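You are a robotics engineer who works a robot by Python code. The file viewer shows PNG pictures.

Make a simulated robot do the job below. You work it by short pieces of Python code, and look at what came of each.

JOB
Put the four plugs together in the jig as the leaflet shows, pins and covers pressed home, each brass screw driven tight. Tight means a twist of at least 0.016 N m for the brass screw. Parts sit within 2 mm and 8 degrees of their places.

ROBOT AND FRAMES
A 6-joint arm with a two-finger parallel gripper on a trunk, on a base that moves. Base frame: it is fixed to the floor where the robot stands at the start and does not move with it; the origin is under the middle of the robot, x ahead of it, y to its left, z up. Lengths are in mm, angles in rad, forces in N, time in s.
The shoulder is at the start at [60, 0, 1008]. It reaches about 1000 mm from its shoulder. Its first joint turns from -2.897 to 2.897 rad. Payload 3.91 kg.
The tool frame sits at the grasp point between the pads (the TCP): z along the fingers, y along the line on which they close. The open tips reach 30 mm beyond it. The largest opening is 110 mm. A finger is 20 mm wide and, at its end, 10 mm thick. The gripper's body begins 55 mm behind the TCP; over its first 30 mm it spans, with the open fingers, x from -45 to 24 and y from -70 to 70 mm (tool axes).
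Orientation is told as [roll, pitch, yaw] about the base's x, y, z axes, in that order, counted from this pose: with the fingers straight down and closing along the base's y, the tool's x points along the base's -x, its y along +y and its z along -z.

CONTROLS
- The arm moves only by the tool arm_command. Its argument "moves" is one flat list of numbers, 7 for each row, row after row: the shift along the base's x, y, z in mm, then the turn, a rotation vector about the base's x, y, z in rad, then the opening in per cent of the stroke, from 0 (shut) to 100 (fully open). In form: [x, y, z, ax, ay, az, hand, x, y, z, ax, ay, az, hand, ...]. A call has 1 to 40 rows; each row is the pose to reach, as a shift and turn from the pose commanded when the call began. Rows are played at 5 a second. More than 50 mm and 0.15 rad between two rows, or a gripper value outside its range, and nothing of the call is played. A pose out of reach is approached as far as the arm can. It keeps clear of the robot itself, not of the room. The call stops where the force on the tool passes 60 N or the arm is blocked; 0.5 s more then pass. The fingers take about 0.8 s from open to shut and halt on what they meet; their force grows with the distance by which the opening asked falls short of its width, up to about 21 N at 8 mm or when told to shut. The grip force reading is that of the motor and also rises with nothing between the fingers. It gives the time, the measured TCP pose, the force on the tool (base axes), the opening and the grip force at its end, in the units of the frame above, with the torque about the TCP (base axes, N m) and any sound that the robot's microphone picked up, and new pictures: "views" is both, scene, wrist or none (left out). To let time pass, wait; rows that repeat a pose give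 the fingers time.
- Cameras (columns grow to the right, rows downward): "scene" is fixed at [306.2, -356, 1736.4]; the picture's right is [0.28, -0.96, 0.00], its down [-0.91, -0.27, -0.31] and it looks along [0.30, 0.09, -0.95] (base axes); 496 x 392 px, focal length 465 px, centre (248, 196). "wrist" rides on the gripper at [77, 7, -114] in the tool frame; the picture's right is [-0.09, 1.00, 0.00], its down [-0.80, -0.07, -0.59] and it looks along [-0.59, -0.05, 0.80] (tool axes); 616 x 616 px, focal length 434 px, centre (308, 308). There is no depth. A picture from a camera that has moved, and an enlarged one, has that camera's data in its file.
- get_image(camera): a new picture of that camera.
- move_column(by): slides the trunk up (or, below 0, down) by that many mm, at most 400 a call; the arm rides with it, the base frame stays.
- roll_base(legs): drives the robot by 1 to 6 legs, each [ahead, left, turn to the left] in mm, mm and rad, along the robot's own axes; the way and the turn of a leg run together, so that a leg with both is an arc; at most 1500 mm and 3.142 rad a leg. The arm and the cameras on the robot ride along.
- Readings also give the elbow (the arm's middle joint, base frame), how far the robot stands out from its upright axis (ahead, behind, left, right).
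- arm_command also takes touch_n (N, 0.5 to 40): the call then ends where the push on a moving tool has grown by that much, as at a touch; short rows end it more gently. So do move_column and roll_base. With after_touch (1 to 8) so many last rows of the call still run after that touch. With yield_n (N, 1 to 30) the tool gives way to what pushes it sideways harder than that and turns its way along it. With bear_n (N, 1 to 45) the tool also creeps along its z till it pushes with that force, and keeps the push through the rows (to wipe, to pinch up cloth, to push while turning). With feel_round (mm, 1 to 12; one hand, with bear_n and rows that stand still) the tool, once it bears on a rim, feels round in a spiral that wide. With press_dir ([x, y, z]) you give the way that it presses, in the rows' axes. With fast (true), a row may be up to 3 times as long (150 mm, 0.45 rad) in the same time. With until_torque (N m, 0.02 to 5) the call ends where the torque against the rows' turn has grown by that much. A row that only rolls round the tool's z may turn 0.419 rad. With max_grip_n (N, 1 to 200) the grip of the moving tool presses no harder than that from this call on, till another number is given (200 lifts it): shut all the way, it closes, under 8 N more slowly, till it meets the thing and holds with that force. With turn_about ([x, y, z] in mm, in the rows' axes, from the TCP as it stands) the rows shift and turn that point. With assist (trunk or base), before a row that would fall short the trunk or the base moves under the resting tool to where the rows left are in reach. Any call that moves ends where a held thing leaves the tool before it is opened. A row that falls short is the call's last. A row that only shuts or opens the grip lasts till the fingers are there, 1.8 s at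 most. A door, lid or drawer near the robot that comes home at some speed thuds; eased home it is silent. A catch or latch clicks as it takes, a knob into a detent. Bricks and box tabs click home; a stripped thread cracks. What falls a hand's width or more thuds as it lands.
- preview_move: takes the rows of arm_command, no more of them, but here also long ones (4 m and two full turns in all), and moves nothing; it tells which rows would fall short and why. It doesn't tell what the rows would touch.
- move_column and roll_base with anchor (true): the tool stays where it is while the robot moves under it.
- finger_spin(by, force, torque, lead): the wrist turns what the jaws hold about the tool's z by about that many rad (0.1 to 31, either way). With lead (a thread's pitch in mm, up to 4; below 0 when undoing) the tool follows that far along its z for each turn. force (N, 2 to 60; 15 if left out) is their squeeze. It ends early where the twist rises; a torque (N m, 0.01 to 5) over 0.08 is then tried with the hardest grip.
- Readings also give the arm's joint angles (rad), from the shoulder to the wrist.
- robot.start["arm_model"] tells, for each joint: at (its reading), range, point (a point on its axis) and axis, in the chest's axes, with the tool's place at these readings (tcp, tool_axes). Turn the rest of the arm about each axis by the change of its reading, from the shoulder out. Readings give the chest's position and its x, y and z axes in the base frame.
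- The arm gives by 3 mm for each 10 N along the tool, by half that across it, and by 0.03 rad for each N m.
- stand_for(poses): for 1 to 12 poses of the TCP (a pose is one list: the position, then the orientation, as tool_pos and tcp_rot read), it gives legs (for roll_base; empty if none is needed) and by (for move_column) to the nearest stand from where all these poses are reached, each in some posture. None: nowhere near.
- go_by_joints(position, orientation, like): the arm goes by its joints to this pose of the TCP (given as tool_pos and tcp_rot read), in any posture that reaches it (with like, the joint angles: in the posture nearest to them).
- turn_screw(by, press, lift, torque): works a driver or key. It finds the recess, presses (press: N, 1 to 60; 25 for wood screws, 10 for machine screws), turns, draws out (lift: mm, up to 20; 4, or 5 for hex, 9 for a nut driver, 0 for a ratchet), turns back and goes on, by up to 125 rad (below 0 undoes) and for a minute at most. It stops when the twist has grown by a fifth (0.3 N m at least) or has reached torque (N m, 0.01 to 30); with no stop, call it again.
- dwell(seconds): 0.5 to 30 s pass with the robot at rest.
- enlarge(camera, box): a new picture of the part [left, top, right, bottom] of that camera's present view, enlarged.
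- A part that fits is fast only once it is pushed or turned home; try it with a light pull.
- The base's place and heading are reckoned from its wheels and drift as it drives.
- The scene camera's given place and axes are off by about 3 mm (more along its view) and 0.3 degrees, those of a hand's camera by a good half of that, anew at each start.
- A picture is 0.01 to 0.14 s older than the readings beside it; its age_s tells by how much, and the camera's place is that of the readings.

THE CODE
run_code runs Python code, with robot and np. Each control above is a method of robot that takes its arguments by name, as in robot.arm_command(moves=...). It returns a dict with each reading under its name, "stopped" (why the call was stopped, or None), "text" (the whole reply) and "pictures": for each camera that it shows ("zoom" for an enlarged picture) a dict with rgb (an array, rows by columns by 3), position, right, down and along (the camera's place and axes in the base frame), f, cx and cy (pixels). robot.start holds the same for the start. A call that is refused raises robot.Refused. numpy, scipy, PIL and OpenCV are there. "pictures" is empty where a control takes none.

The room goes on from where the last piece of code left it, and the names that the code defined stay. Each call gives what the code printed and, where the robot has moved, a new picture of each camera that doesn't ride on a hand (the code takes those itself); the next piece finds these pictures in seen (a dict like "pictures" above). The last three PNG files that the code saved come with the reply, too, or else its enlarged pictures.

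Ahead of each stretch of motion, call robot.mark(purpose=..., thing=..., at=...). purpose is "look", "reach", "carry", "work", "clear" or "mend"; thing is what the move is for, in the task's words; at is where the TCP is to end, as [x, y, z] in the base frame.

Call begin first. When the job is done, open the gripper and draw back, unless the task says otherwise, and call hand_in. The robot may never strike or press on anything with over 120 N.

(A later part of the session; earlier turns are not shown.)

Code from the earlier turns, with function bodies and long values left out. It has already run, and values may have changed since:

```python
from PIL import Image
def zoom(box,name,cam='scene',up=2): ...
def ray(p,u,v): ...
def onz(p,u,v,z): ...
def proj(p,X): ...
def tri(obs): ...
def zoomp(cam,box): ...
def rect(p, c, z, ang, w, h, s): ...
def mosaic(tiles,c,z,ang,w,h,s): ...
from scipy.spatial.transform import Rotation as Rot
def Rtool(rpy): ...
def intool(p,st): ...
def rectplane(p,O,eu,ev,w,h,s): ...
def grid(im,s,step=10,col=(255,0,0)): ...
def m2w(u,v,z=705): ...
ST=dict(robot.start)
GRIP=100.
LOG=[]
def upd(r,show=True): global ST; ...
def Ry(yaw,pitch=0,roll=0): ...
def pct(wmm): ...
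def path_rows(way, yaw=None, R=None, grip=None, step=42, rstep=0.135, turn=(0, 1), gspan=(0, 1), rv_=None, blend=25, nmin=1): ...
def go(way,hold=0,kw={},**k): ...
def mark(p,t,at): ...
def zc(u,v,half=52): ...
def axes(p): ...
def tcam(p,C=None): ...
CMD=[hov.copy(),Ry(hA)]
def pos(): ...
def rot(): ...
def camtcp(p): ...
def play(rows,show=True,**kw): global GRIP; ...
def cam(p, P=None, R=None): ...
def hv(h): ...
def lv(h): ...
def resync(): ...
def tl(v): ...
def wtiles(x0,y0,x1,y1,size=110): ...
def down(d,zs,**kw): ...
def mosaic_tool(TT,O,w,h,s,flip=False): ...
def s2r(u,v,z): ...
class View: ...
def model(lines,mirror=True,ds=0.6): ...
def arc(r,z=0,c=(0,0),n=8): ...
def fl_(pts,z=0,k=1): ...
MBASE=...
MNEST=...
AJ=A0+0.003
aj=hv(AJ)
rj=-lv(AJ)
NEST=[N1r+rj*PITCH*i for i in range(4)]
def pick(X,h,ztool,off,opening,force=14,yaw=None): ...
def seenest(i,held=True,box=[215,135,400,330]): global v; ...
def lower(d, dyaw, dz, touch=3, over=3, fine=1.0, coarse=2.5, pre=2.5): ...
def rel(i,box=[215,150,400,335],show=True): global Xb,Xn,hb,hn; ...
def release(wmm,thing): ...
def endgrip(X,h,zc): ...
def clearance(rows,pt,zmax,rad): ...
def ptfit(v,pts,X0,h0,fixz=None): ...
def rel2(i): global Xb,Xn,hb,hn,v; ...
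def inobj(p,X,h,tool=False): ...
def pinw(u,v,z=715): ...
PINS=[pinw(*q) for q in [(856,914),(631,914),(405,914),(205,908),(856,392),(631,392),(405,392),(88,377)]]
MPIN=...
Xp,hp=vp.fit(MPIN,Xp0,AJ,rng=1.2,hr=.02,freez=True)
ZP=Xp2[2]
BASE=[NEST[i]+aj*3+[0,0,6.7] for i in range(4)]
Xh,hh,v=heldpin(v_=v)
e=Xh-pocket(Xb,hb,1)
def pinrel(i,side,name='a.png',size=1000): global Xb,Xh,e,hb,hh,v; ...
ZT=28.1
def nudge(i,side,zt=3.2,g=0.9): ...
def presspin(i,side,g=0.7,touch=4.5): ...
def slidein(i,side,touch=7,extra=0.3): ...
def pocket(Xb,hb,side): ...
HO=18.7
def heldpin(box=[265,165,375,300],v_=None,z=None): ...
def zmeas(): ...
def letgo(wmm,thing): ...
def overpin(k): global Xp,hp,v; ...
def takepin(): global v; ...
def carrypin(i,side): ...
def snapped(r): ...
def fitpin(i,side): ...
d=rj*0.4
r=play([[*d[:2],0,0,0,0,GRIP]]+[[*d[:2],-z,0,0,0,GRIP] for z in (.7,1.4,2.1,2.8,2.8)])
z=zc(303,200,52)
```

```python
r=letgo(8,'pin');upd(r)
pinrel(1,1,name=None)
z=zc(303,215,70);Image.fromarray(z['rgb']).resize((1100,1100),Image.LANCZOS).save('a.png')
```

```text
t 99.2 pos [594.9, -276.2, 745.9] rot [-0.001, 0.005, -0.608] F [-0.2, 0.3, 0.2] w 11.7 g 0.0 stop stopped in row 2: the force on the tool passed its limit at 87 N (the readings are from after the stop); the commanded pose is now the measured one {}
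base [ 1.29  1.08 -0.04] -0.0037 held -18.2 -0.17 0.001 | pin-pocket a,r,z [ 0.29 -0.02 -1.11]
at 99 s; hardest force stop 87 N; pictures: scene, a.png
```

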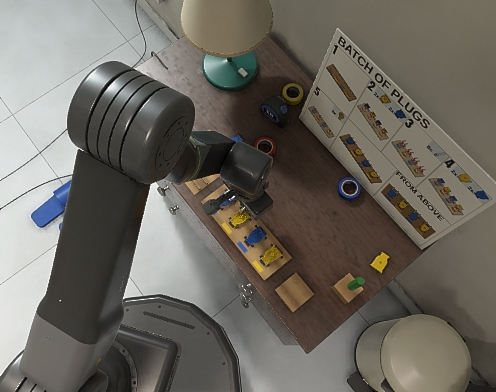

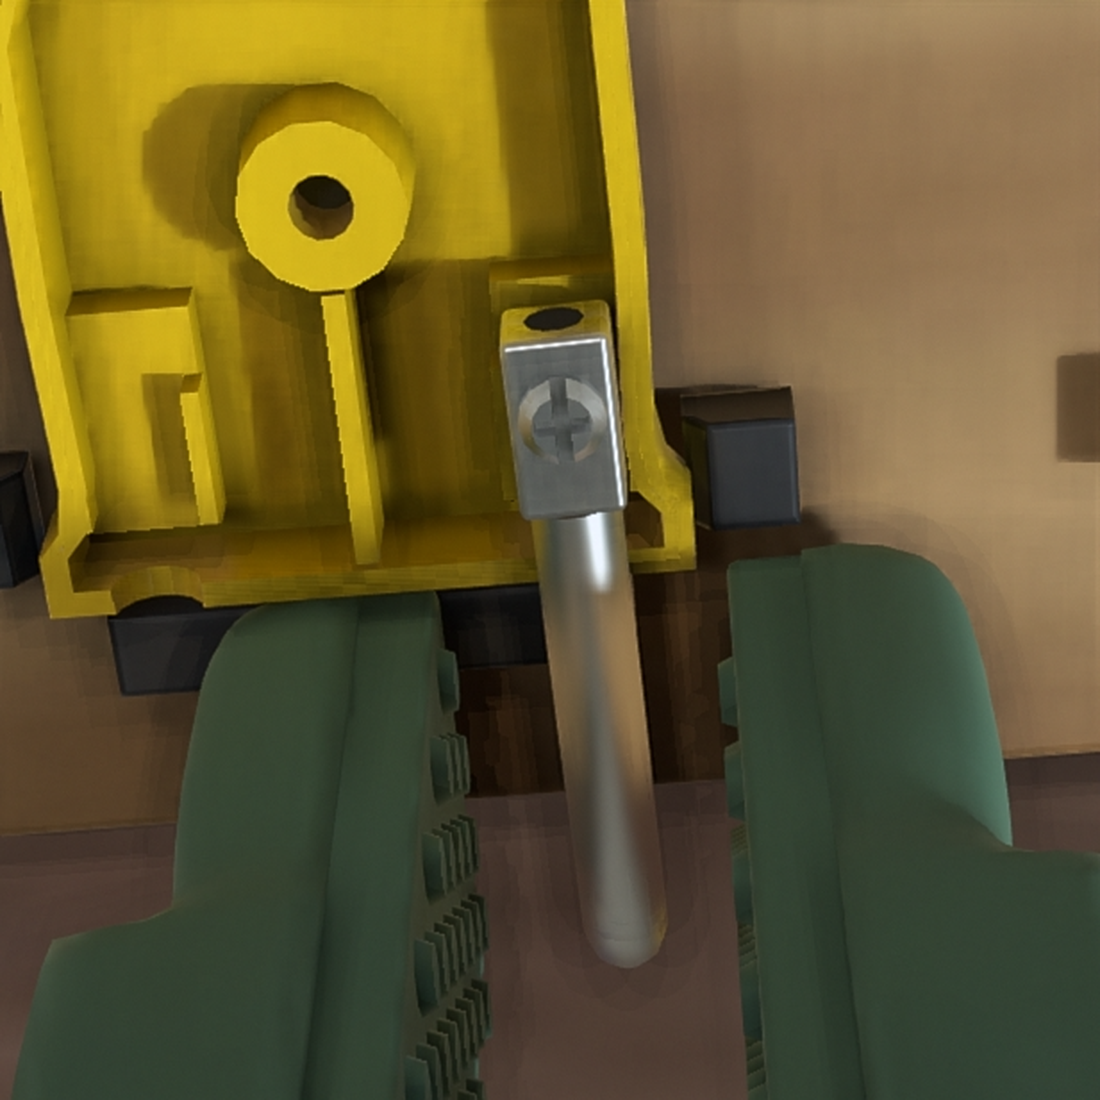

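```python
print([ (i,l[2][:60]) for i,l in enumerate(LOG) if l[2] and 'limit' in l[2]])
resync();CMD[0][2]=zmeas();print(pos())
mark('mend','pin',pos()+[0,0,1.4])
r=play([[0,0,1.5,0,0,0,pct(11.7)],[0,0,1.5,0,0,0,pct(11.7)],[0,0,1.5,0,0,0,0]],max_grip_n=200)
pinrel(1,1,name=None)
z=zc(303,215,70);Image.fromarray(z['rgb']).resize((900,900),Image.LANCZOS).save('a.png')
```

```text
[(49, 'stopped in row 2: the force on the tool passed its limit at ')]
[ 595.59231022 -277.45717642  745.39517242]
t 100.2 pos [595.3, -277.8, 747.5] rot [-0.001, 0.005, -0.608] F [0.5, 0.6, -0.1] w 2.7 g 21.4 stop None {'mean force': [-0.13, -0.24, 0.07]}
  cmd [ 595.6 -277.5  746.9] read-cmd [-0.3 -0.3  0.6] cam-cmd [0.1 0.4 1.5] mrad [ 2.   4.7 -3.8] [ 0.7  4.7 -2.4]
base [ 0.61 -1.18 -0.78] -0.0135 held -18.58 0.15 0.001 | pin-pocket a,r,z [-0.53 -0.15  0.87]
at 100 s; pictures: scene, a.png
```

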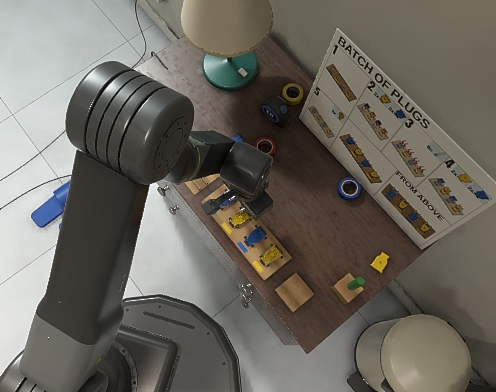

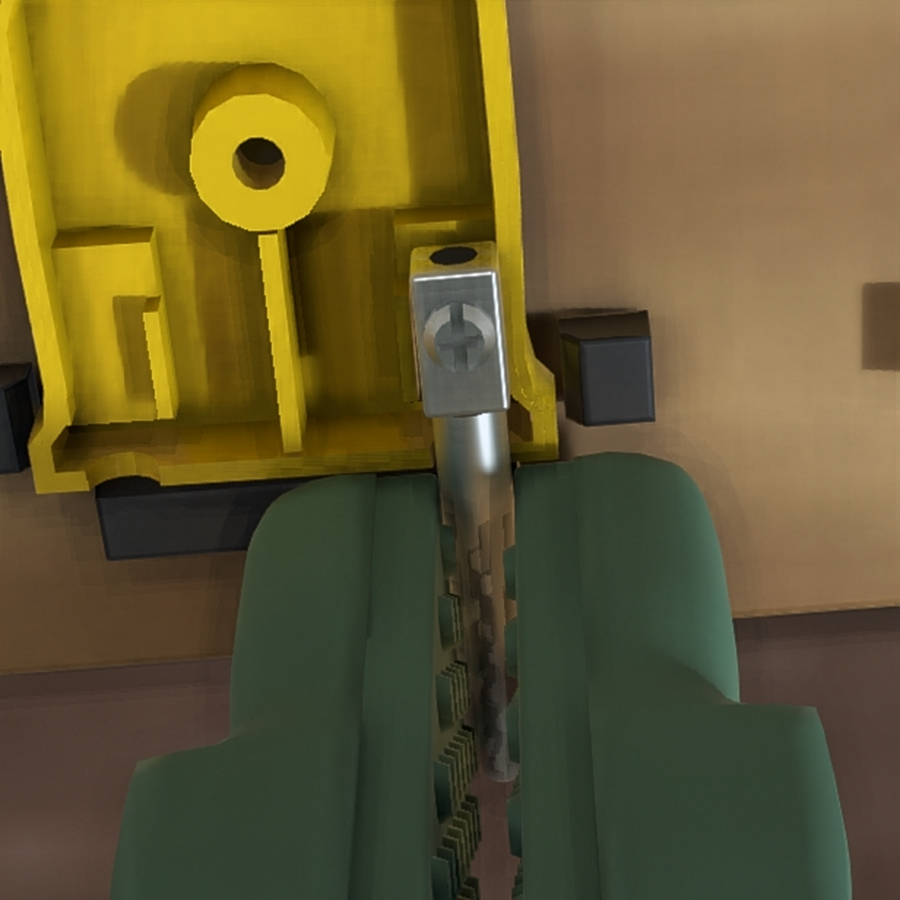

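```python
mark('work','pin',pos()-[0,0,1])
r=lower(np.zeros(3),0,1.0,touch=6,coarse=.6,fine=.55,over=3)
print(r['torque'])
pinrel(1,1,name=None)
z=zc(303,215,70);Image.fromarray(z['rgb']).resize((900,900),Image.LANCZOS).save('a.png')
```

```text
t 101.8 pos [594.9, -275.7, 746.4] rot [-0.001, 0.005, -0.606] F [0.9, -0.7, 4.4] w 2.7 g 21.1 stop None {'heard': 'snap'}
  cmd [ 595.6 -277.5  743. ] read-cmd [-0.7  1.8  3.4] cam-cmd [-0.7  0.4  4. ] mrad [ 2.   4.7 -1.8] [-0.1  4.7 -1.8]
[0.06, 0.06, 0.02]
base [ 0.5  -1.02 -3.45] -0.003 held -18.54 0.19 0.001 | pin-pocket a,r,z [-0.2   0.06 -0.35]
at 102 s; pictures: scene, a.png
```

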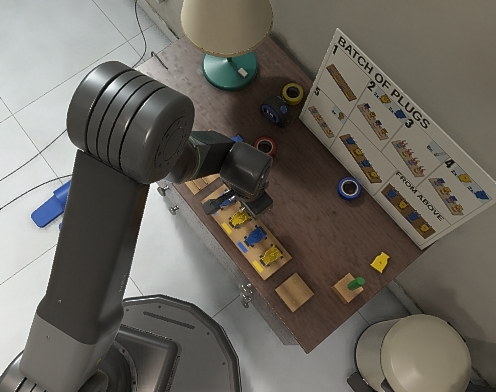

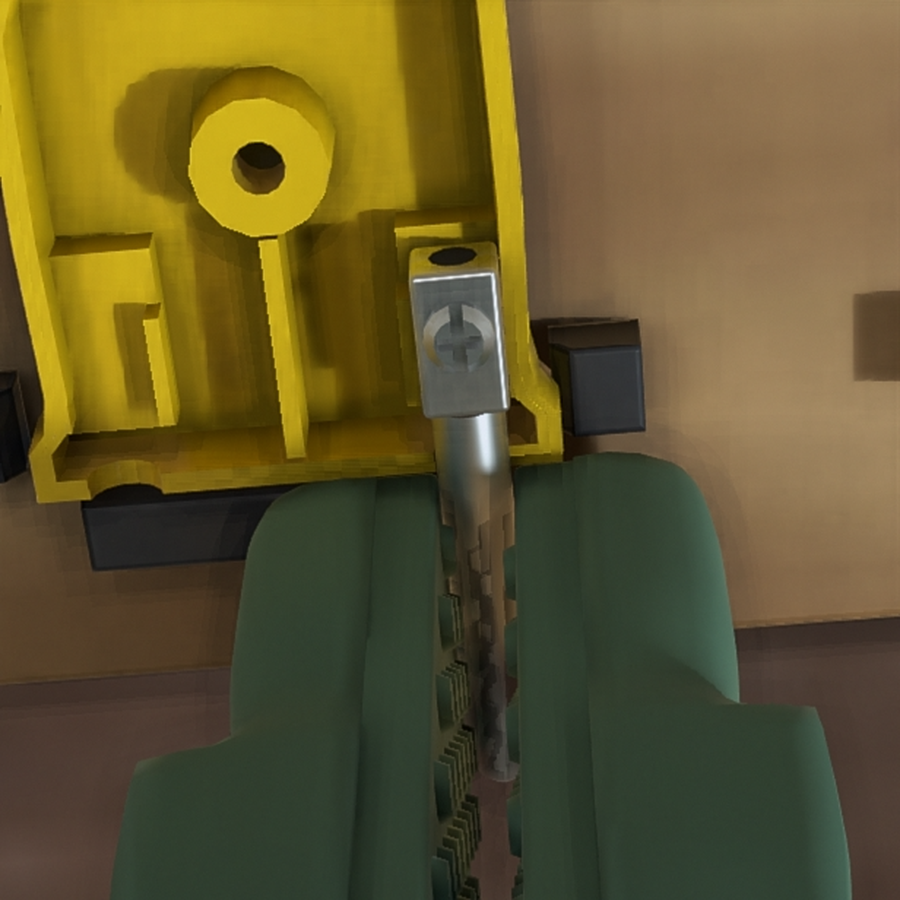

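```python
def letgo(wmm,thing,extra=0.2):
    mark('clear',thing,pos()+[0,0,20])
    up=max(0,ST['ft_force'][2])*0.4+extra
    r=play([[0,0,up,0,0,0,GRIP],[0,0,up,0,0,0,pct(wmm)],[0,0,up,0,0,0,pct(wmm)]])
    assert not r['stopped']
    if abs(zmeas()-pos()[2])>1.0: CMD[0][2]+=0.7*(zmeas()-pos()[2])
    return r
ZT=28.4
def takepin():
    global v
    G=Xp+hv(hp)*HO
    d=G-pos();dz=pos()[2]-30-(Xp[2]-2.0)
    r=lower(d,hp-rot().as_euler('xyz')[2],dz,touch=2.5,coarse=2.5,pre=0.5,fine=.8,over=4)
    assert r['stopped']
    v=View([265,160,365,290]);X2,h2=v.fit(MPIN,np.r_[Xp[:2],pos()[2]-27.9],hp,rng=2.4,hr=.02)
    d=X2+hv(h2)*HO-pos();print('off a,r',round(d@aj,2),round(d@rj,2),round(v.sc,4))
    assert v.sc>0.025 and np.linalg.norm(d[:2])<3
    d=aj*(d@aj if abs(d@aj)>.6 else 0)*.8+rj*(d@rj if abs(d@rj)>.4 else 0)*.8;d[2]=0.55
    r=play([[*d,0,0,0,pct(10)],[*d,0,0,0,0]],max_grip_n=200)
    assert 1.5<r['width']<4.5 and not r['stopped']
def zsync():
    CMD[0][2]=zmeas()
def fitpin(i,side):
    assert np.linalg.norm(e[:2])<3.5 and 2.3<e[2]<8
    n=0
    while (abs(e@rj)>0.4 or abs(e@aj)>0.9) and n<3:
        nudge(i,side,zt=3.2,g=0.75);n+=1
    mark('work','pin',pos()-[0,0,e[2]])
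    d=-e*0.5;z0=max(e[2]-1.6,0.6)
    zs=list(np.linspace(0,z0,int(np.ceil(z0/1.3))+1)[1:])+list(np.arange(z0+.7,e[2]+3.2,.7))
    r=play([[d[0],d[1],-z,0,0,0,GRIP] for z in zs],touch_n=4.5)
    if r['stopped']: zsync()
    print(r['torque']);pinrel(i,side)
    print('SNAP' if snapped(r) else 'NO SNAP');return snapped(r)
letgo(8,'pin');overpin(3);takepin();carrypin(1,-1);ok=fitpin(1,-1)
```

```text
t 102.9 pos [595.8, -276.1, 746.6] rot [-0.001, 0.01, -0.606] F [0.3, -0.8, -0.3] w 7.6 g 0.0 stop None {'mean force': [-0.24, -0.58, 0.18]}
  cmd [ 595.6 -277.5  745. ] read-cmd [0.2 1.4 1.6] cam-cmd [0.5 0.8 2.8] mrad [ 4.9  8.8 -1.8] [ 3.9  7.6 -0.4]
t 105.3 pos [679.0, -92.1, 747.2] rot [-0.007, 0.004, -0.615] F [0.1, -0.3, 0.5] w 13.6 g 0.1 stop None {}
  cmd [677.6 -94.6 747.8] read-cmd [ 1.4  2.5 -0.6] cam-cmd [1.1 1.9 1. ] mrad [-3.4  7.3 -6.8] [-5.3  7.  -4.7]
pin [-0.04 -2.83 -1.32] 0.0135 0.0392
t 107.1 pos [676.6, -94.5, 741.7] rot [-0.002, 0.001, -0.599] F [-0.4, 0.3, 0.5] w 13.6 g 0.1 stop stopped in row 6: the force on the tool changed by as much as was asked; the commanded pose now lies on the row's line, as far along as the tool got {}
  cmd [677.7 -97.2 738. ] read-cmd [-1.1  2.7  3.7] cam-cmd [0.  0.8 4.2] mrad [-1.1  2.  -4.4] [-3.5  1.5 -5.4]
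off a,r 0.36 -0.96 0.0399
t 107.8 pos [677.0, -94.5, 742.0] rot [-0.003, 0.003, -0.599] F [0.2, 0.2, 1.0] w 2.6 g 21.2 stop None {}
  cmd [678.1 -96.5 742. ] read-cmd [-1.1  2.   0. ] cam-cmd [0.2 1.1 1. ] mrad [-0.8  4.2 -4.4] [-3.1  4.9 -5.3]
t 110.0 pos [584.9, -290.8, 753.2] rot [0.0, 0.004, -0.608] F [0.8, 0.4, 0.2] w 2.6 g 20.5 stop None {}
  cmd [ 584.6 -291.7  752.3] read-cmd [0.3 0.9 0.9] cam-cmd [ 0.8 -0.7  1.7] mrad [ 2.3  3.3 -3.8] [-0.1  4.3 -2.1]
base [ 0.03 -0.9  -0.58] -0.0028 held -18.47 0.22 0.001 | pin-pocket a,r,z [-0.46 -0.93  5.78]
t 110.6 pos [584.4, -292.3, 750.1] rot [0.0, 0.004, -0.608] F [0.2, 0.7, -0.6] w 2.6 g 21.1 stop None {}
  cmd [ 584.5 -292.5  749.7] read-cmd [-0.1  0.2  0.4] cam-cmd [1.1 0.7 0.6] mrad [ 2.3  3.3 -3.8] [ 1.1  3.4 -1.4]
base [ 0.49 -0.8   0.34] -0.0006 held -18.46 0.24 0.001 | pin-pocket a,r,z [-0.44  0.14  2.28]
t 112.7 pos [583.8, -292.3, 747.4] rot [-0.002, 0.004, -0.608] F [0.0, -0.3, -0.2] w 2.6 g 21.0 stop stopped in row 7: the force on the tool changed by as much as was asked; the commanded pose now lies on the row's line, as far along as the tool got {'heard': 'snap'}
  cmd [ 584.7 -292.6  744.8] read-cmd [-0.9  0.3  2.6] cam-cmd [0.6 1.1 3.1] mrad [ 0.6  4.4 -3.8] [ 0.7  4.1 -4.4]
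[-0.03, 0.03, 0.0]
base [ 0.44 -0.75  0.71] -0.003 held -18.45 0.33 0.001 | pin-pocket a,r,z [-0.12  0.16 -0.64]
SNAP
at 113 s; pictures: scene, b.png, a.png
```

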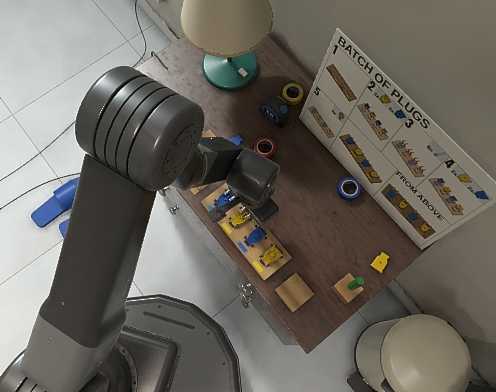

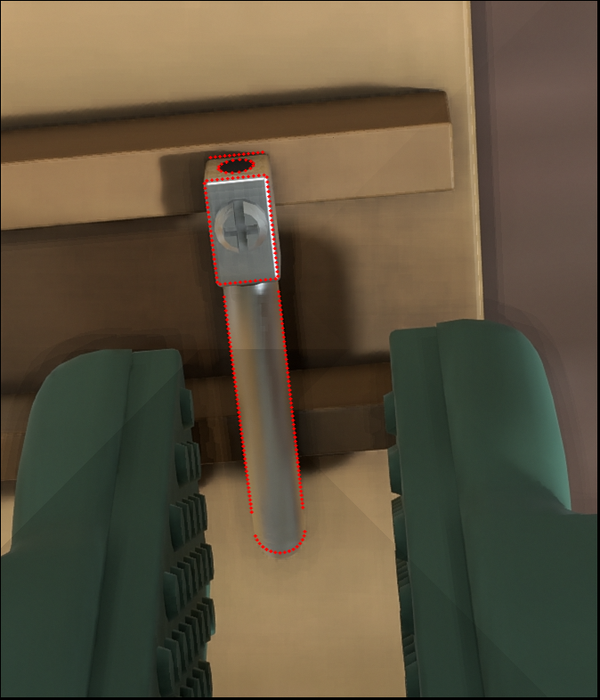

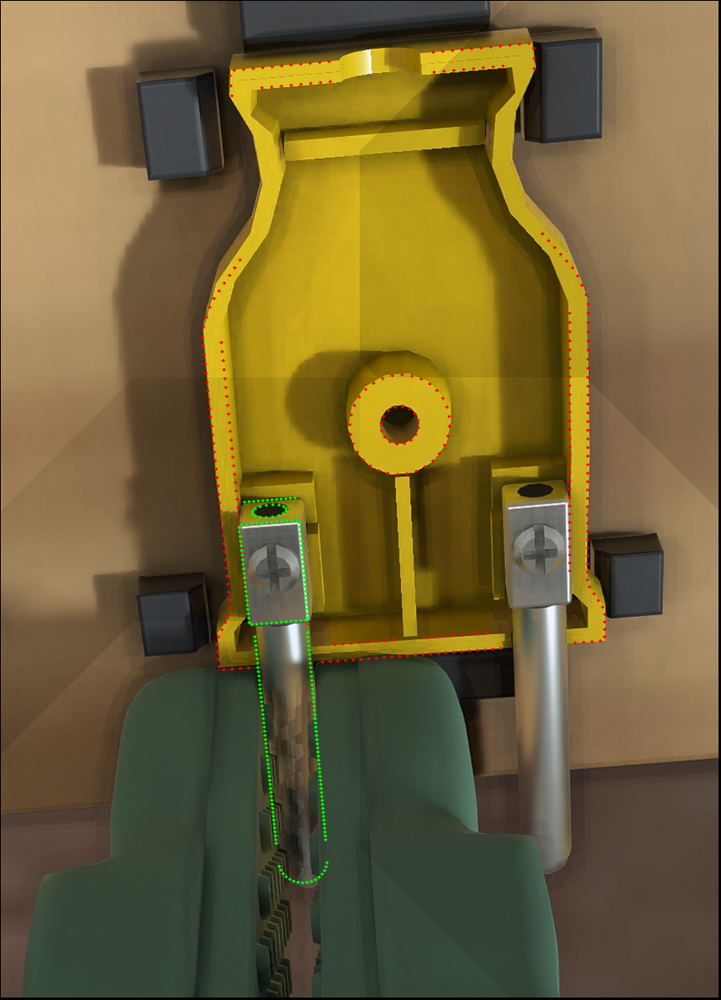

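```python
CMD[1]=Rot.from_rotvec([0.001,0.0035,-0.002])*CMD[1]
letgo(8,'pin');overpin(4);takepin();carrypin(2,1);ok=fitpin(2,1)
```

```text
t 113.7 pos [585.0, -291.0, 746.7] rot [-0.002, 0.004, -0.608] F [-0.1, -0.1, 0.2] w 7.1 g 0.0 stop None {'mean force': [-0.02, 0.0, -0.27]}
  cmd [ 584.7 -292.6  747.4] read-cmd [ 0.3  1.6 -0.7] cam-cmd [-0.1  1.2  0.8] mrad [-0.4  0.9 -1.8] [-0.7  1.  -2.4]
t 115.4 pos [681.9, -194.6, 746.4] rot [0.0, 0.001, -0.611] F [0.8, -0.4, -0.4] w 13.6 g 0.1 stop None {}
  cmd [ 683.7 -197.3  747.8] read-cmd [-1.8  2.7 -1.4] cam-cmd [-3.   0.2 -0.3] mrad [ 0.6  0.8 -2.8] [ 0.1  3.3 -1. ]
pin [ 2.96 -2.03 -0.29] 0.001 0.0389
t 117.7 pos [685.3, -197.6, 741.8] rot [0.0, 0.001, -0.611] F [-0.3, 0.2, -0.5] w 13.6 g 0.1 stop stopped in row 9: the force on the tool changed by as much as was asked; the commanded pose now lies on the row's line, as far along as the tool got {}
  cmd [ 686.7 -199.3  738.9] read-cmd [-1.4  1.7  2.9] cam-cmd [-1.7  0.1  2.6] mrad [ 0.6  0.8 -3.9] [-0.1 -0.  -2.1]
off a,r -1.29 0.37 0.0402
t 118.3 pos [686.4, -197.3, 741.9] rot [0.0, 0.001, -0.611] F [-0.5, 0.2, -0.6] w 2.6 g 20.4 stop None {}
  cmd [ 685.8 -198.7  741.7] read-cmd [0.6 1.4 0.2] cam-cmd [1.5 1.5 1.9] mrad [ 0.6  0.8 -3.9] [ 1.4  0.3 -2.7]
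t 120.4 pos [564.5, -321.1, 753.9] rot [-0.001, -0.001, -0.602] F [-0.8, 0.5, 0.0] w 2.6 g 21.2 stop None {}
  cmd [ 564.8 -322.4  752.3] read-cmd [-0.3  1.3  1.6] cam-cmd [-1.7 -0.1  1.9] mrad [-1.4 -0.3  2.2] [-5.4  0.9  3.5]
base [-0.04 -1.01 -1.29] -0.0003 held -19.69 0.24 0.001 | pin-pocket a,r,z [-0.48 -0.78  6.49]
t 120.9 pos [564.6, -322.3, 749.8] rot [-0.001, -0.001, -0.602] F [-0.2, -0.7, 0.1] w 2.6 g 21.1 stop None {}
  cmd [ 564.7 -323.1  749. ] read-cmd [-0.1  0.8  0.8] cam-cmd [0.7 1.  1.5] mrad [-1.4 -0.3  2.2] [-3.  -1.7  3.2]
base [-0.05 -0.81 -0.88] 0.0041 held -19.71 0.21 0.001 | pin-pocket a,r,z [ 0.02 -0.02  2.79]
t 122.6 pos [565.9, -322.2, 747.1] rot [-0.004, 0.0, -0.601] F [-1.0, -0.5, 0.4] w 2.6 g 21.0 stop stopped in row 6: the force on the tool changed by as much as was asked; the commanded pose now lies on the row's line, as far along as the tool got {'heard': 'snap'}
  cmd [ 564.7 -323.1  743.6] read-cmd [1.2 0.9 3.5] cam-cmd [-1.   0.7  3.1] mrad [-3.3  2.3  3.2] [-5.1  1.2  5.1]
[-0.06, 0.05, 0.03]
base [ 0.25 -0.77 -0.68] -0.0029 held -19.69 0.22 0.001 | pin-pocket a,r,z [-0.26  0.14 -0.03]
SNAP
at 123 s; pictures: scene, b.png, a.png
```

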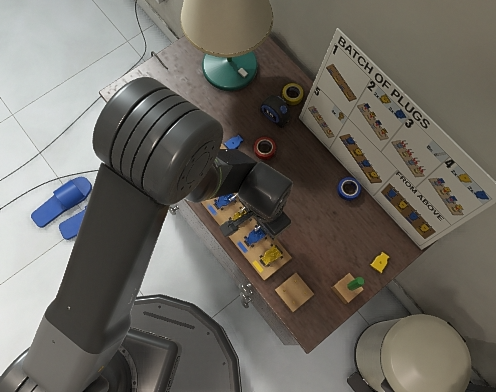

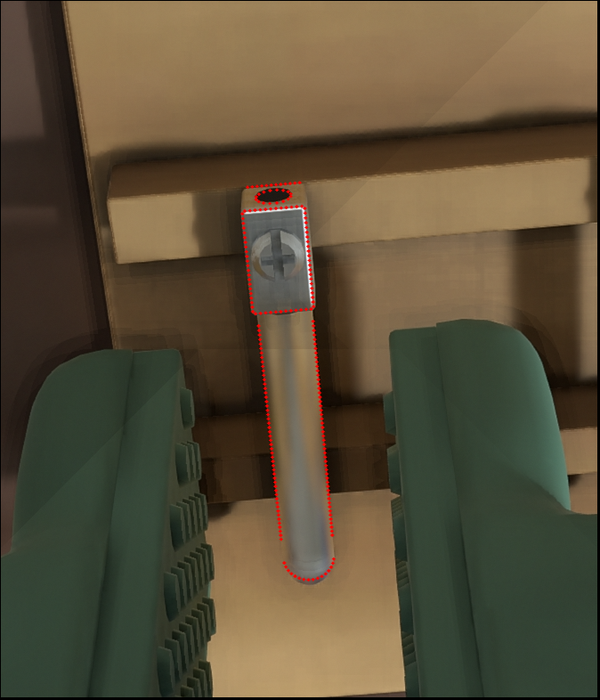

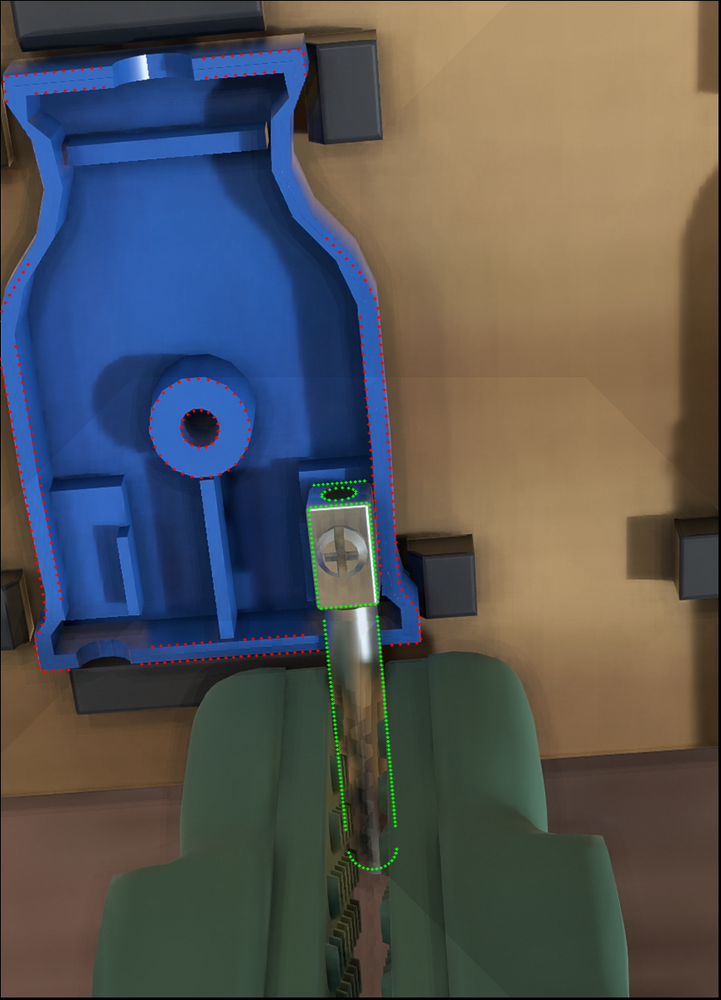

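```python
CMD[0]+=np.array([-0.2,0.8,0])
letgo(8,'pin');overpin(5);takepin();carrypin(2,-1);ok=fitpin(2,-1)
```

```text
t 123.7 pos [565.5, -321.9, 747.4] rot [-0.004, 0.0, -0.601] F [-0.1, 0.2, -0.6] w 7.3 g 0.1 stop None {'mean force': [0.04, 0.05, -0.11]}
  cmd [ 564.5 -322.3  746.8] read-cmd [1.  0.4 0.6] cam-cmd [-1.2  0.2  0.2] mrad [-3.3  2.3  3.2] [-4.6  2.2  5.3]
t 126.0 pos [699.7, -172.6, 748.4] rot [0.002, 0.003, -0.61] F [-0.7, -0.2, 0.0] w 14.2 g 0.2 stop None {}
  cmd [ 699.7 -174.4  747.8] read-cmd [0.  1.8 0.6] cam-cmd [-0.7  1.5  2.7] mrad [ 3.4  1.3 -1.8] [ 0.8 -3.4 -0.8]
pin [ 1.27 -2.13 -2.77] -0.0005 0.0399
t 128.2 pos [700.6, -177.2, 741.3] rot [0.002, 0.001, -0.61] F [0.1, 0.2, 0.3] w 14.2 g 0.0 stop stopped in row 9: the force on the tool changed by as much as was asked; the commanded pose now lies on the row's line, as far along as the tool got {}
  cmd [ 700.9 -176.6  736.4] read-cmd [-0.3 -0.6  4.9] cam-cmd [-1.5 -0.4  4.8] mrad [ 2.2 -0.3 -1.3] [ 2.6 -0.7  1.9]
off a,r -0.78 -0.99 0.04
t 128.9 pos [701.3, -175.8, 742.4] rot [0.002, 0.003, -0.61] F [-0.2, 1.5, 0.8] w 2.7 g 21.2 stop None {}
  cmd [ 700.9 -175.6  741.3] read-cmd [ 0.4 -0.2  1.1] cam-cmd [ 0.3 -0.8  1.4] mrad [ 3.4  1.3 -1.3] [ 3.  -2.   1.1]
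t 131.3 pos [553.6, -338.0, 753.2] rot [-0.005, -0.001, -0.61] F [0.0, -0.4, 1.1] w 2.7 g 21.3 stop None {}
  cmd [ 553.4 -337.5  752.3] read-cmd [ 0.2 -0.5  0.9] cam-cmd [ 0.4 -1.6 -0.6] mrad [-4.7  2.  -5.8] [-4.2  1.4 -2.5]
base [-0.57  0.62  0.2 ] -0.0008 held -19.02 0.21 0.001 | pin-pocket a,r,z [0.9 0.3 5. ]
t 131.8 pos [554.7, -336.4, 749.5] rot [-0.005, -0.001, -0.61] F [-1.0, -0.7, -0.9] w 2.7 g 20.8 stop None {}
  cmd [ 553.  -337.   750.5] read-cmd [ 1.7  0.6 -1. ] cam-cmd [ 0.4 -0.3  0.7] mrad [-4.7  2.  -5.8] [-5.   1.9 -3.4]
base [-1.31 -0.18  0.1 ] -0.0009 held -19.02 0.19 0.001 | pin-pocket a,r,z [ 0.37 -1.03  3.3 ]
t 132.3 pos [552.1, -336.4, 750.6] rot [-0.005, -0.001, -0.61] F [0.2, 0.8, 0.8] w 2.7 g 21.2 stop None {}
  cmd [ 552.3 -337.4  750.4] read-cmd [-0.2  1.   0.2] cam-cmd [-0.6 -0.   0.6] mrad [-4.7  2.  -5.8] [-3.7  2.2 -4.4]
base [-0.23 -0.56 -0.23] -0.0009 held -19.01 0.19 0.001 | pin-pocket a,r,z [-0.99  0.04  3.53]
t 132.9 pos [553.5, -336.5, 750.6] rot [-0.005, -0.001, -0.61] F [0.4, 0.5, -0.3] w 2.7 g 21.1 stop None {}
  cmd [ 553.  -337.8  750.1] read-cmd [0.5 1.3 0.5] cam-cmd [ 0.6 -0.2  1.5] mrad [-4.7  2.  -5.8] [-4.   1.7 -4.1]
base [-0.88 -0.11 -0.53] 0.0018 held -19.01 0.19 0.001 | pin-pocket a,r,z [0.51 0.03 3.5 ]
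t 135.2 pos [553.7, -337.4, 747.5] rot [-0.005, -0.001, -0.61] F [0.4, 0.0, 0.0] w 2.7 g 20.8 stop stopped in row 8: the force on the tool changed by as much as was asked; the commanded pose now lies on the row's line, as far along as the tool got {'heard': 'snap'}
  cmd [ 552.8 -337.7  744. ] read-cmd [0.9 0.3 3.5] cam-cmd [1.3 0.  4.4] mrad [-4.7  2.  -5.8] [-4.   1.6 -3.1]
[-0.03, -0.03, 0.03]
base [-0.52 -0.39  0.72] 0.0031 held -18.98 0.21 0.001 | pin-pocket a,r,z [-0.18  0.03 -0.37]
SNAP
at 135 s; pictures: scene, b.png, a.png
```

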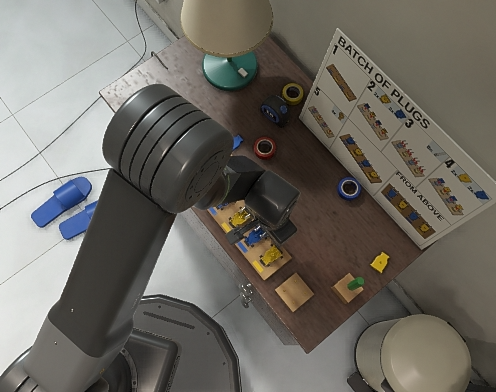

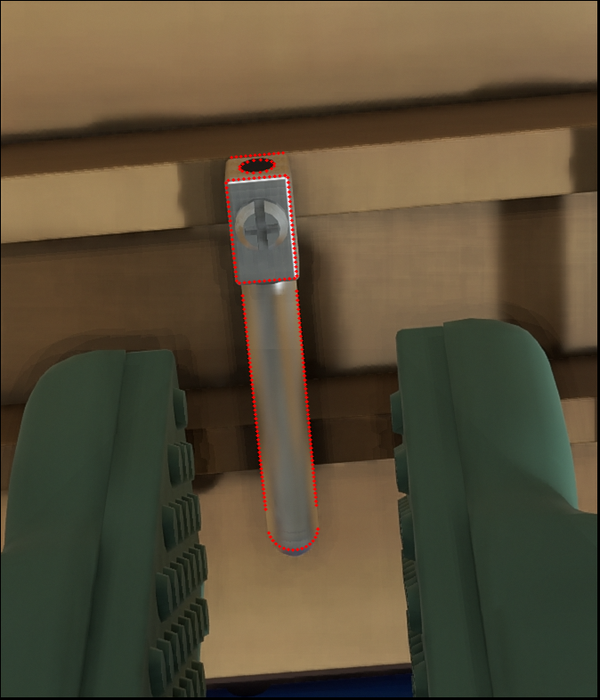

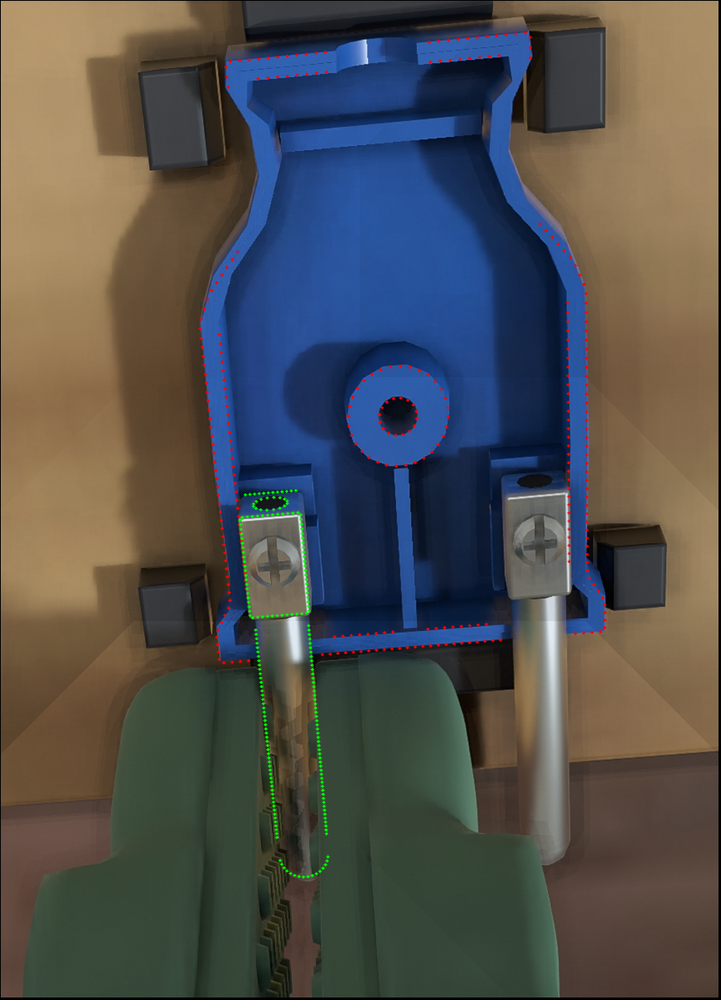

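```python
def fitpin(i,side):
    assert np.linalg.norm(e[:2])<3.5 and 2.3<e[2]<8
    n=0
    while (abs(e@rj)>0.45 or abs(e@aj)>1.2) and n<3:
        nudge(i,side,zt=3.2,g=0.6);n+=1
    mark('work','pin',pos()-[0,0,e[2]])
    d=-e*0.4;z0=max(e[2]-1.6,0.6)
    zs=list(np.linspace(0,z0,int(np.ceil(z0/1.3))+1)[1:])+list(np.arange(z0+.7,e[2]+3.6,.7))
    r=play([[d[0],d[1],-z,0,0,0,GRIP] for z in zs],touch_n=4.5)
    if r['stopped']: zsync()
    print(r['torque']);pinrel(i,side)
    print('SNAP' if snapped(r) else 'NO SNAP');return snapped(r)
letgo(8,'pin');overpin(6);takepin();carrypin(3,1)
vv=View([205,10,360,290]);Xn,hn=vv.fit(MNEST,NEST[3],AJ,rng=3,hr=.02,freez=True);Xb_,hb_=vv.fit(MBASE,BASE[3],AJ,rng=3,hr=.02,freez=True)
print((Xb_-Xn)@aj-3,(Xb_-Xn)@rj,(Xb_-Xn)[2]);vv.show('c.png',1100)
```

```text
t 136.2 pos [554.2, -337.0, 747.8] rot [-0.005, 0.001, -0.61] F [-0.6, 0.2, -0.5] w 7.4 g 0.0 stop None {'mean force': [0.48, 0.13, -0.38]}
  cmd [ 552.8 -337.7  747.7] read-cmd [1.4 0.7 0.1] cam-cmd [1.7 0.4 1.1] mrad [-3.5  3.7 -5.8] [-3.3  2.4 -3.2]
t 138.9 pos [715.3, -149.9, 745.0] rot [0.0, 0.002, -0.608] F [0.3, 0.5, -0.2] w 14.4 g 0.0 stop None {}
  cmd [ 715.7 -151.5  747.8] read-cmd [-0.4  1.6 -2.8] cam-cmd [-0.5  0.6 -2.3] mrad [1.1 1.6 0.2] [-0.1  1.3 -0.2]
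pin [ 0.85 -2.26  1.4 ] -0.0003 0.0399
t 141.2 pos [716.5, -151.5, 741.1] rot [0.0, 0.002, -0.608] F [0.1, 0.6, 0.5] w 14.4 g 0.0 stop stopped in row 8: the force on the tool changed by as much as was asked; the commanded pose now lies on the row's line, as far along as the tool got {}
  cmd [ 716.6 -153.8  740.5] read-cmd [-0.1  2.3  0.6] cam-cmd [-1.   0.8  1.8] mrad [1.1 1.6 0.4] [2.1 0.1 1.1]
off a,r -0.84 -0.41 0.0403
t 141.9 pos [716.2, -152.0, 742.8] rot [0.0, 0.004, -0.609] F [0.3, -0.5, 0.3] w 2.5 g 20.9 stop None {}
  cmd [ 716.2 -153.1  741.7] read-cmd [-0.   1.1  1.1] cam-cmd [-0.1 -1.2  0.4] mrad [ 2.3  3.3 -0.6] [0.3 2.5 0.6]
t 145.1 pos [532.1, -367.6, 753.4] rot [-0.002, 0.001, -0.61] F [-1.1, 0.0, -0.1] w 2.5 g 20.9 stop None {}
  cmd [ 532.  -366.8  752.3] read-cmd [ 0.1 -0.8  1.1] cam-cmd [ 0.1 -1.2  1.5] mrad [-1.1  2.  -5.8] [-3.3  0.8 -3.6]
base [-0.48  0.48 -0.43] 0.0045 held -18.2 0.18 0.001 | pin-pocket a,r,z [0.75 0.22 5.63]
0.20030806964262426 0.3626158026698117 7.196023996977942
at 145 s; pictures: scene, b.png, a.png, c.png
```

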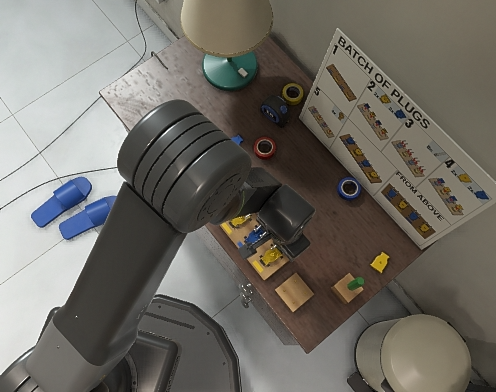

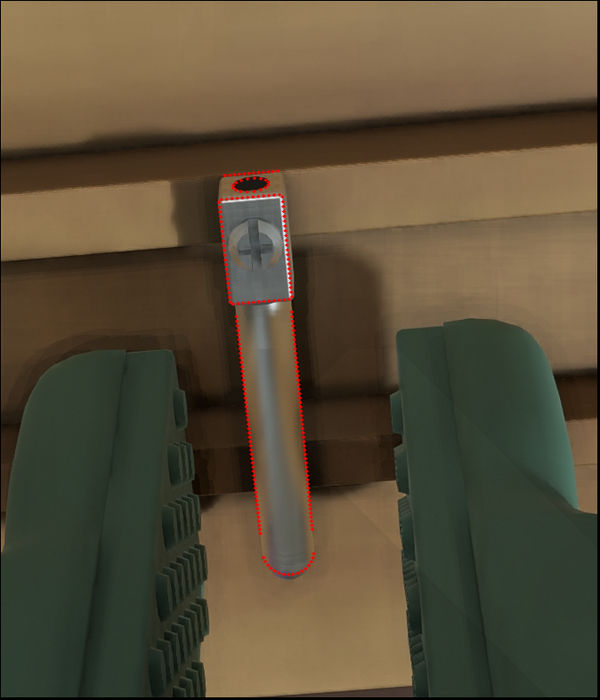

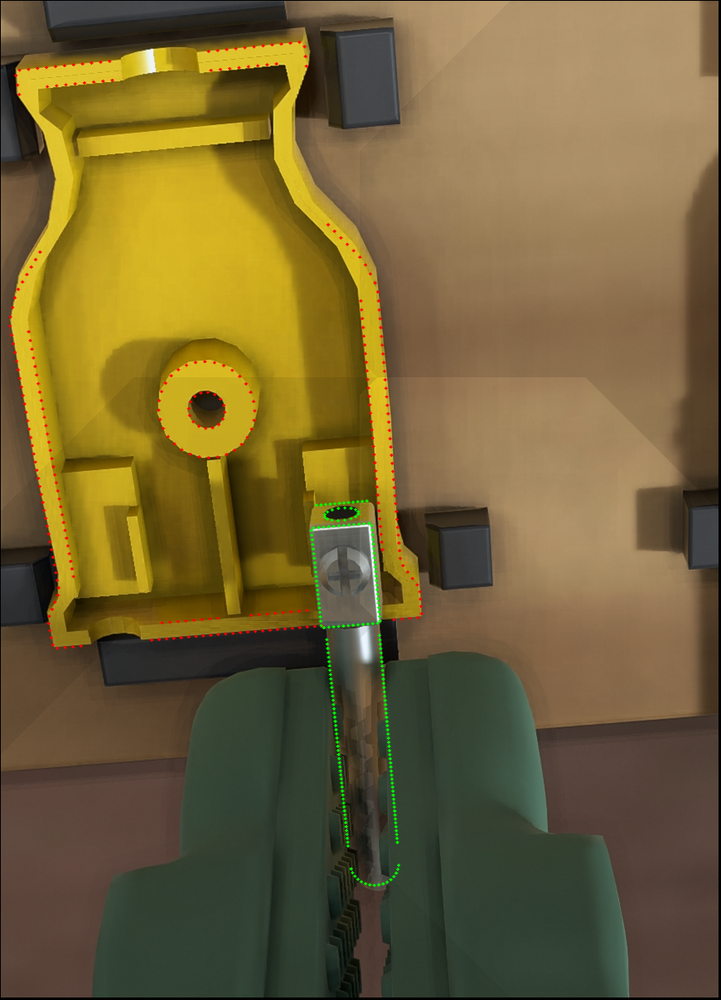

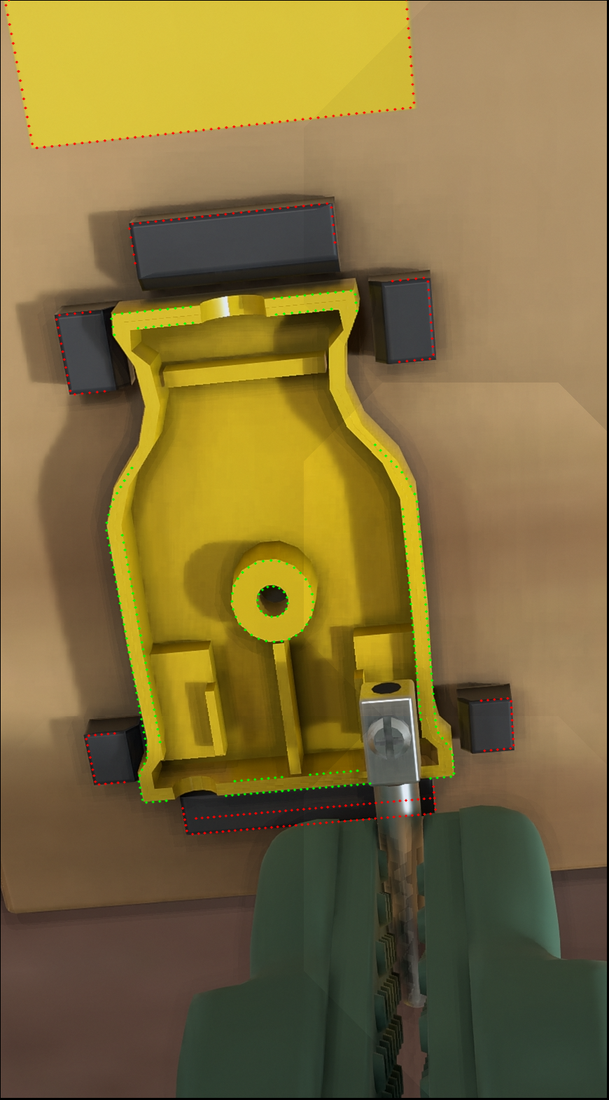

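```python
ok=fitpin(3,1)
if ok:
    PINS[7]=PINS[7]+np.array([0.8,-2.0,0])
    letgo(8,'pin');overpin(7)
```

```text
t 147.7 pos [532.1, -366.0, 746.9] rot [-0.002, 0.001, -0.61] F [0.2, 0.7, 1.0] w 2.5 g 21.2 stop stopped in row 10: the force on the tool changed by as much as was asked; the commanded pose now lies on the row's line, as far along as the tool got {'heard': 'snap'}
  cmd [ 531.8 -366.6  743.4] read-cmd [0.3 0.6 3.5] cam-cmd [-0.2 -0.1  4.1] mrad [-1.1  2.  -5.8] [-2.8 -0.  -4.2]
[0.01, 0.0, 0.03]
base [ 0.03  0.09 -0.23] 0.0021 held -18.2 0.15 0.001 | pin-pocket a,r,z [-0.21  0.05 -0.2 ]
SNAP
t 148.7 pos [533.0, -365.7, 747.2] rot [-0.002, 0.003, -0.61] F [0.5, -0.2, -0.4] w 7.4 g 0.1 stop None {'mean force': [0.02, -0.21, 0.21]}
  cmd [ 531.8 -366.6  747.3] read-cmd [ 1.2  0.9 -0.1] cam-cmd [ 1.1 -0.5  0.7] mrad [ 0.1  3.6 -5.8] [-2.7  1.5 -4.1]
t 152.3 pos [742.3, -121.8, 747.5] rot [0.003, 0.003, -0.61] F [0.0, -0.2, 0.1] w 13.4 g 0.1 stop None {}
  cmd [ 740.6 -122.4  747.8] read-cmd [ 1.7  0.6 -0.3] cam-cmd [0.6 0.1 0.1] mrad [ 4.2  0.7 -1.8] [ 3.1  0.2 -2.6]
pin [-0.89 -0.05 -1.01] 0.0196 0.0398
at 152 s; pictures: scene, a.png, b.png
```

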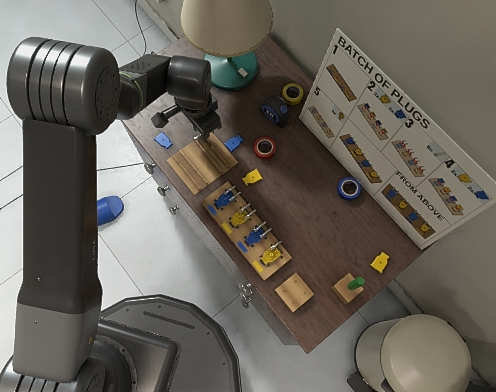

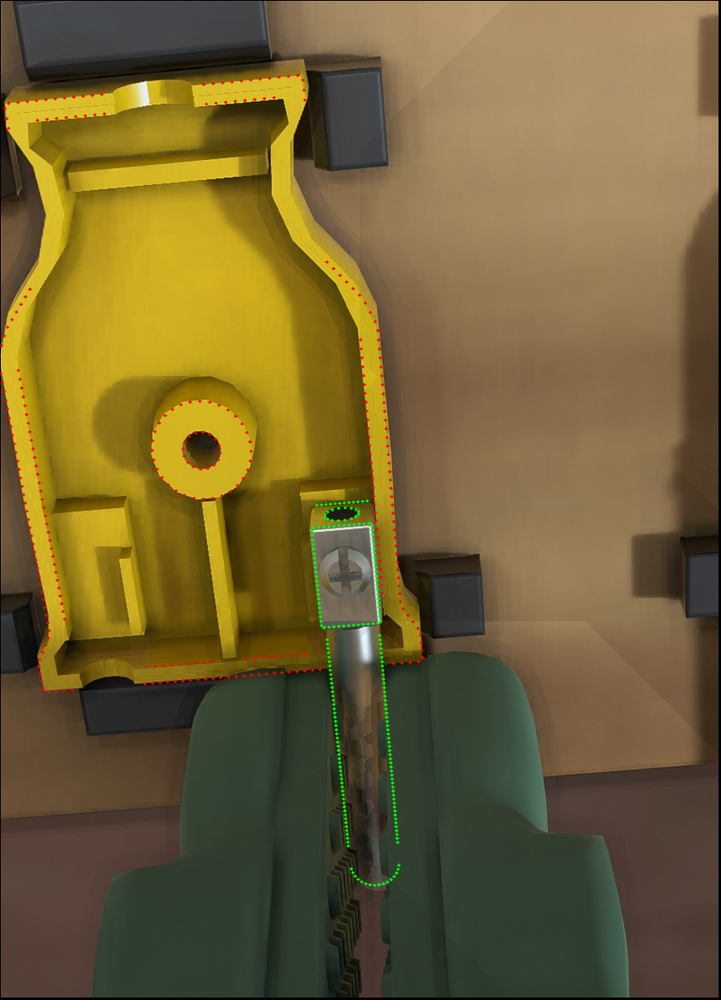

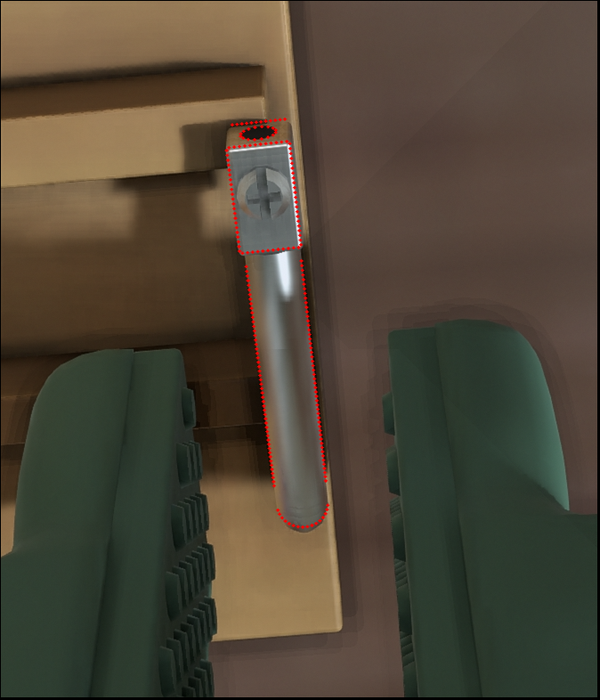

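```python
def takepin(bias=0):
    global v
    G=Xp+hv(hp)*HO+rj*bias
    d=G-pos();dz=pos()[2]-30-(Xp[2]-2.0)
    r=lower(d,hp-rot().as_euler('xyz')[2],dz,touch=2.5,coarse=2.5,pre=0.5,fine=.8,over=4)
    assert r['stopped']
    v=View([265,160,365,290]);X2,h2=v.fit(MPIN,np.r_[Xp[:2],pos()[2]-27.9],hp,rng=2.4,hr=.02)
    d=X2+hv(h2)*HO+rj*bias-pos();print('off a,r',round(d@aj,2),round(d@rj,2),round(v.sc,4))
    assert v.sc>0.025 and np.linalg.norm(d[:2])<3
    d=aj*(d@aj if abs(d@aj)>.6 else 0)*.7+rj*(d@rj if abs(d@rj)>.4 else 0)*.7;d[2]=0.55
    r=play([[*d,0,0,0,pct(10)],[*d,0,0,0,0]],max_grip_n=200)
    assert 1.5<r['width']<4.5 and not r['stopped']
takepin(0.6);carrypin(3,-1)
z=zc(303,215,60);Image.fromarray(z['rgb']).resize((900,900),Image.LANCZOS).save('b.png')
```

```text
t 154.2 pos [739.7, -120.8, 740.1] rot [0.006, 0.004, -0.593] F [-0.4, -0.1, -0.1] w 13.5 g 0.0 stop stopped in row 7: the force on the tool changed by as much as was asked; the commanded pose now lies on the row's line, as far along as the tool got {}
  cmd [ 739.6 -122.7  738.8] read-cmd [0.1 1.9 1.3] cam-cmd [0.4 1.3 4.3] mrad [ 7.2 -0.  -4.4] [ 2.8 -3.2 -5.9]
off a,r 0.47 -1.19 0.0399
t 155.6 pos [741.1, -121.5, 742.6] rot [-0.001, -0.001, -0.593] F [0.9, 0.0, -0.3] w 3.0 g 20.9 stop None {}
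  cmd [ 740.  -122.   741.6] read-cmd [1.1 0.5 1. ] cam-cmd [-0.4  0.5  1.3] mrad [-1.4 -0.3 -4.4] [-1.4 -1.2 -1.5]
t 159.3 pos [522.6, -379.9, 753.4] rot [-0.002, 0.004, -0.6] F [0.2, -0.7, -0.8] w 3.0 g 21.4 stop None {}
  cmd [ 521.3 -381.9  752.3] read-cmd [1.3 2.  1.1] cam-cmd [1.2 1.  1.8] mrad [0.6 4.4 4.2] [-1.4  4.7  4.4]
base [-1.   -0.9  -0.78] -0.0069 held -18.0 0.13 0.001 | pin-pocket a,r,z [ 0.44 -1.69  5.98]
at 159 s; pictures: scene, a.png, b.png
```

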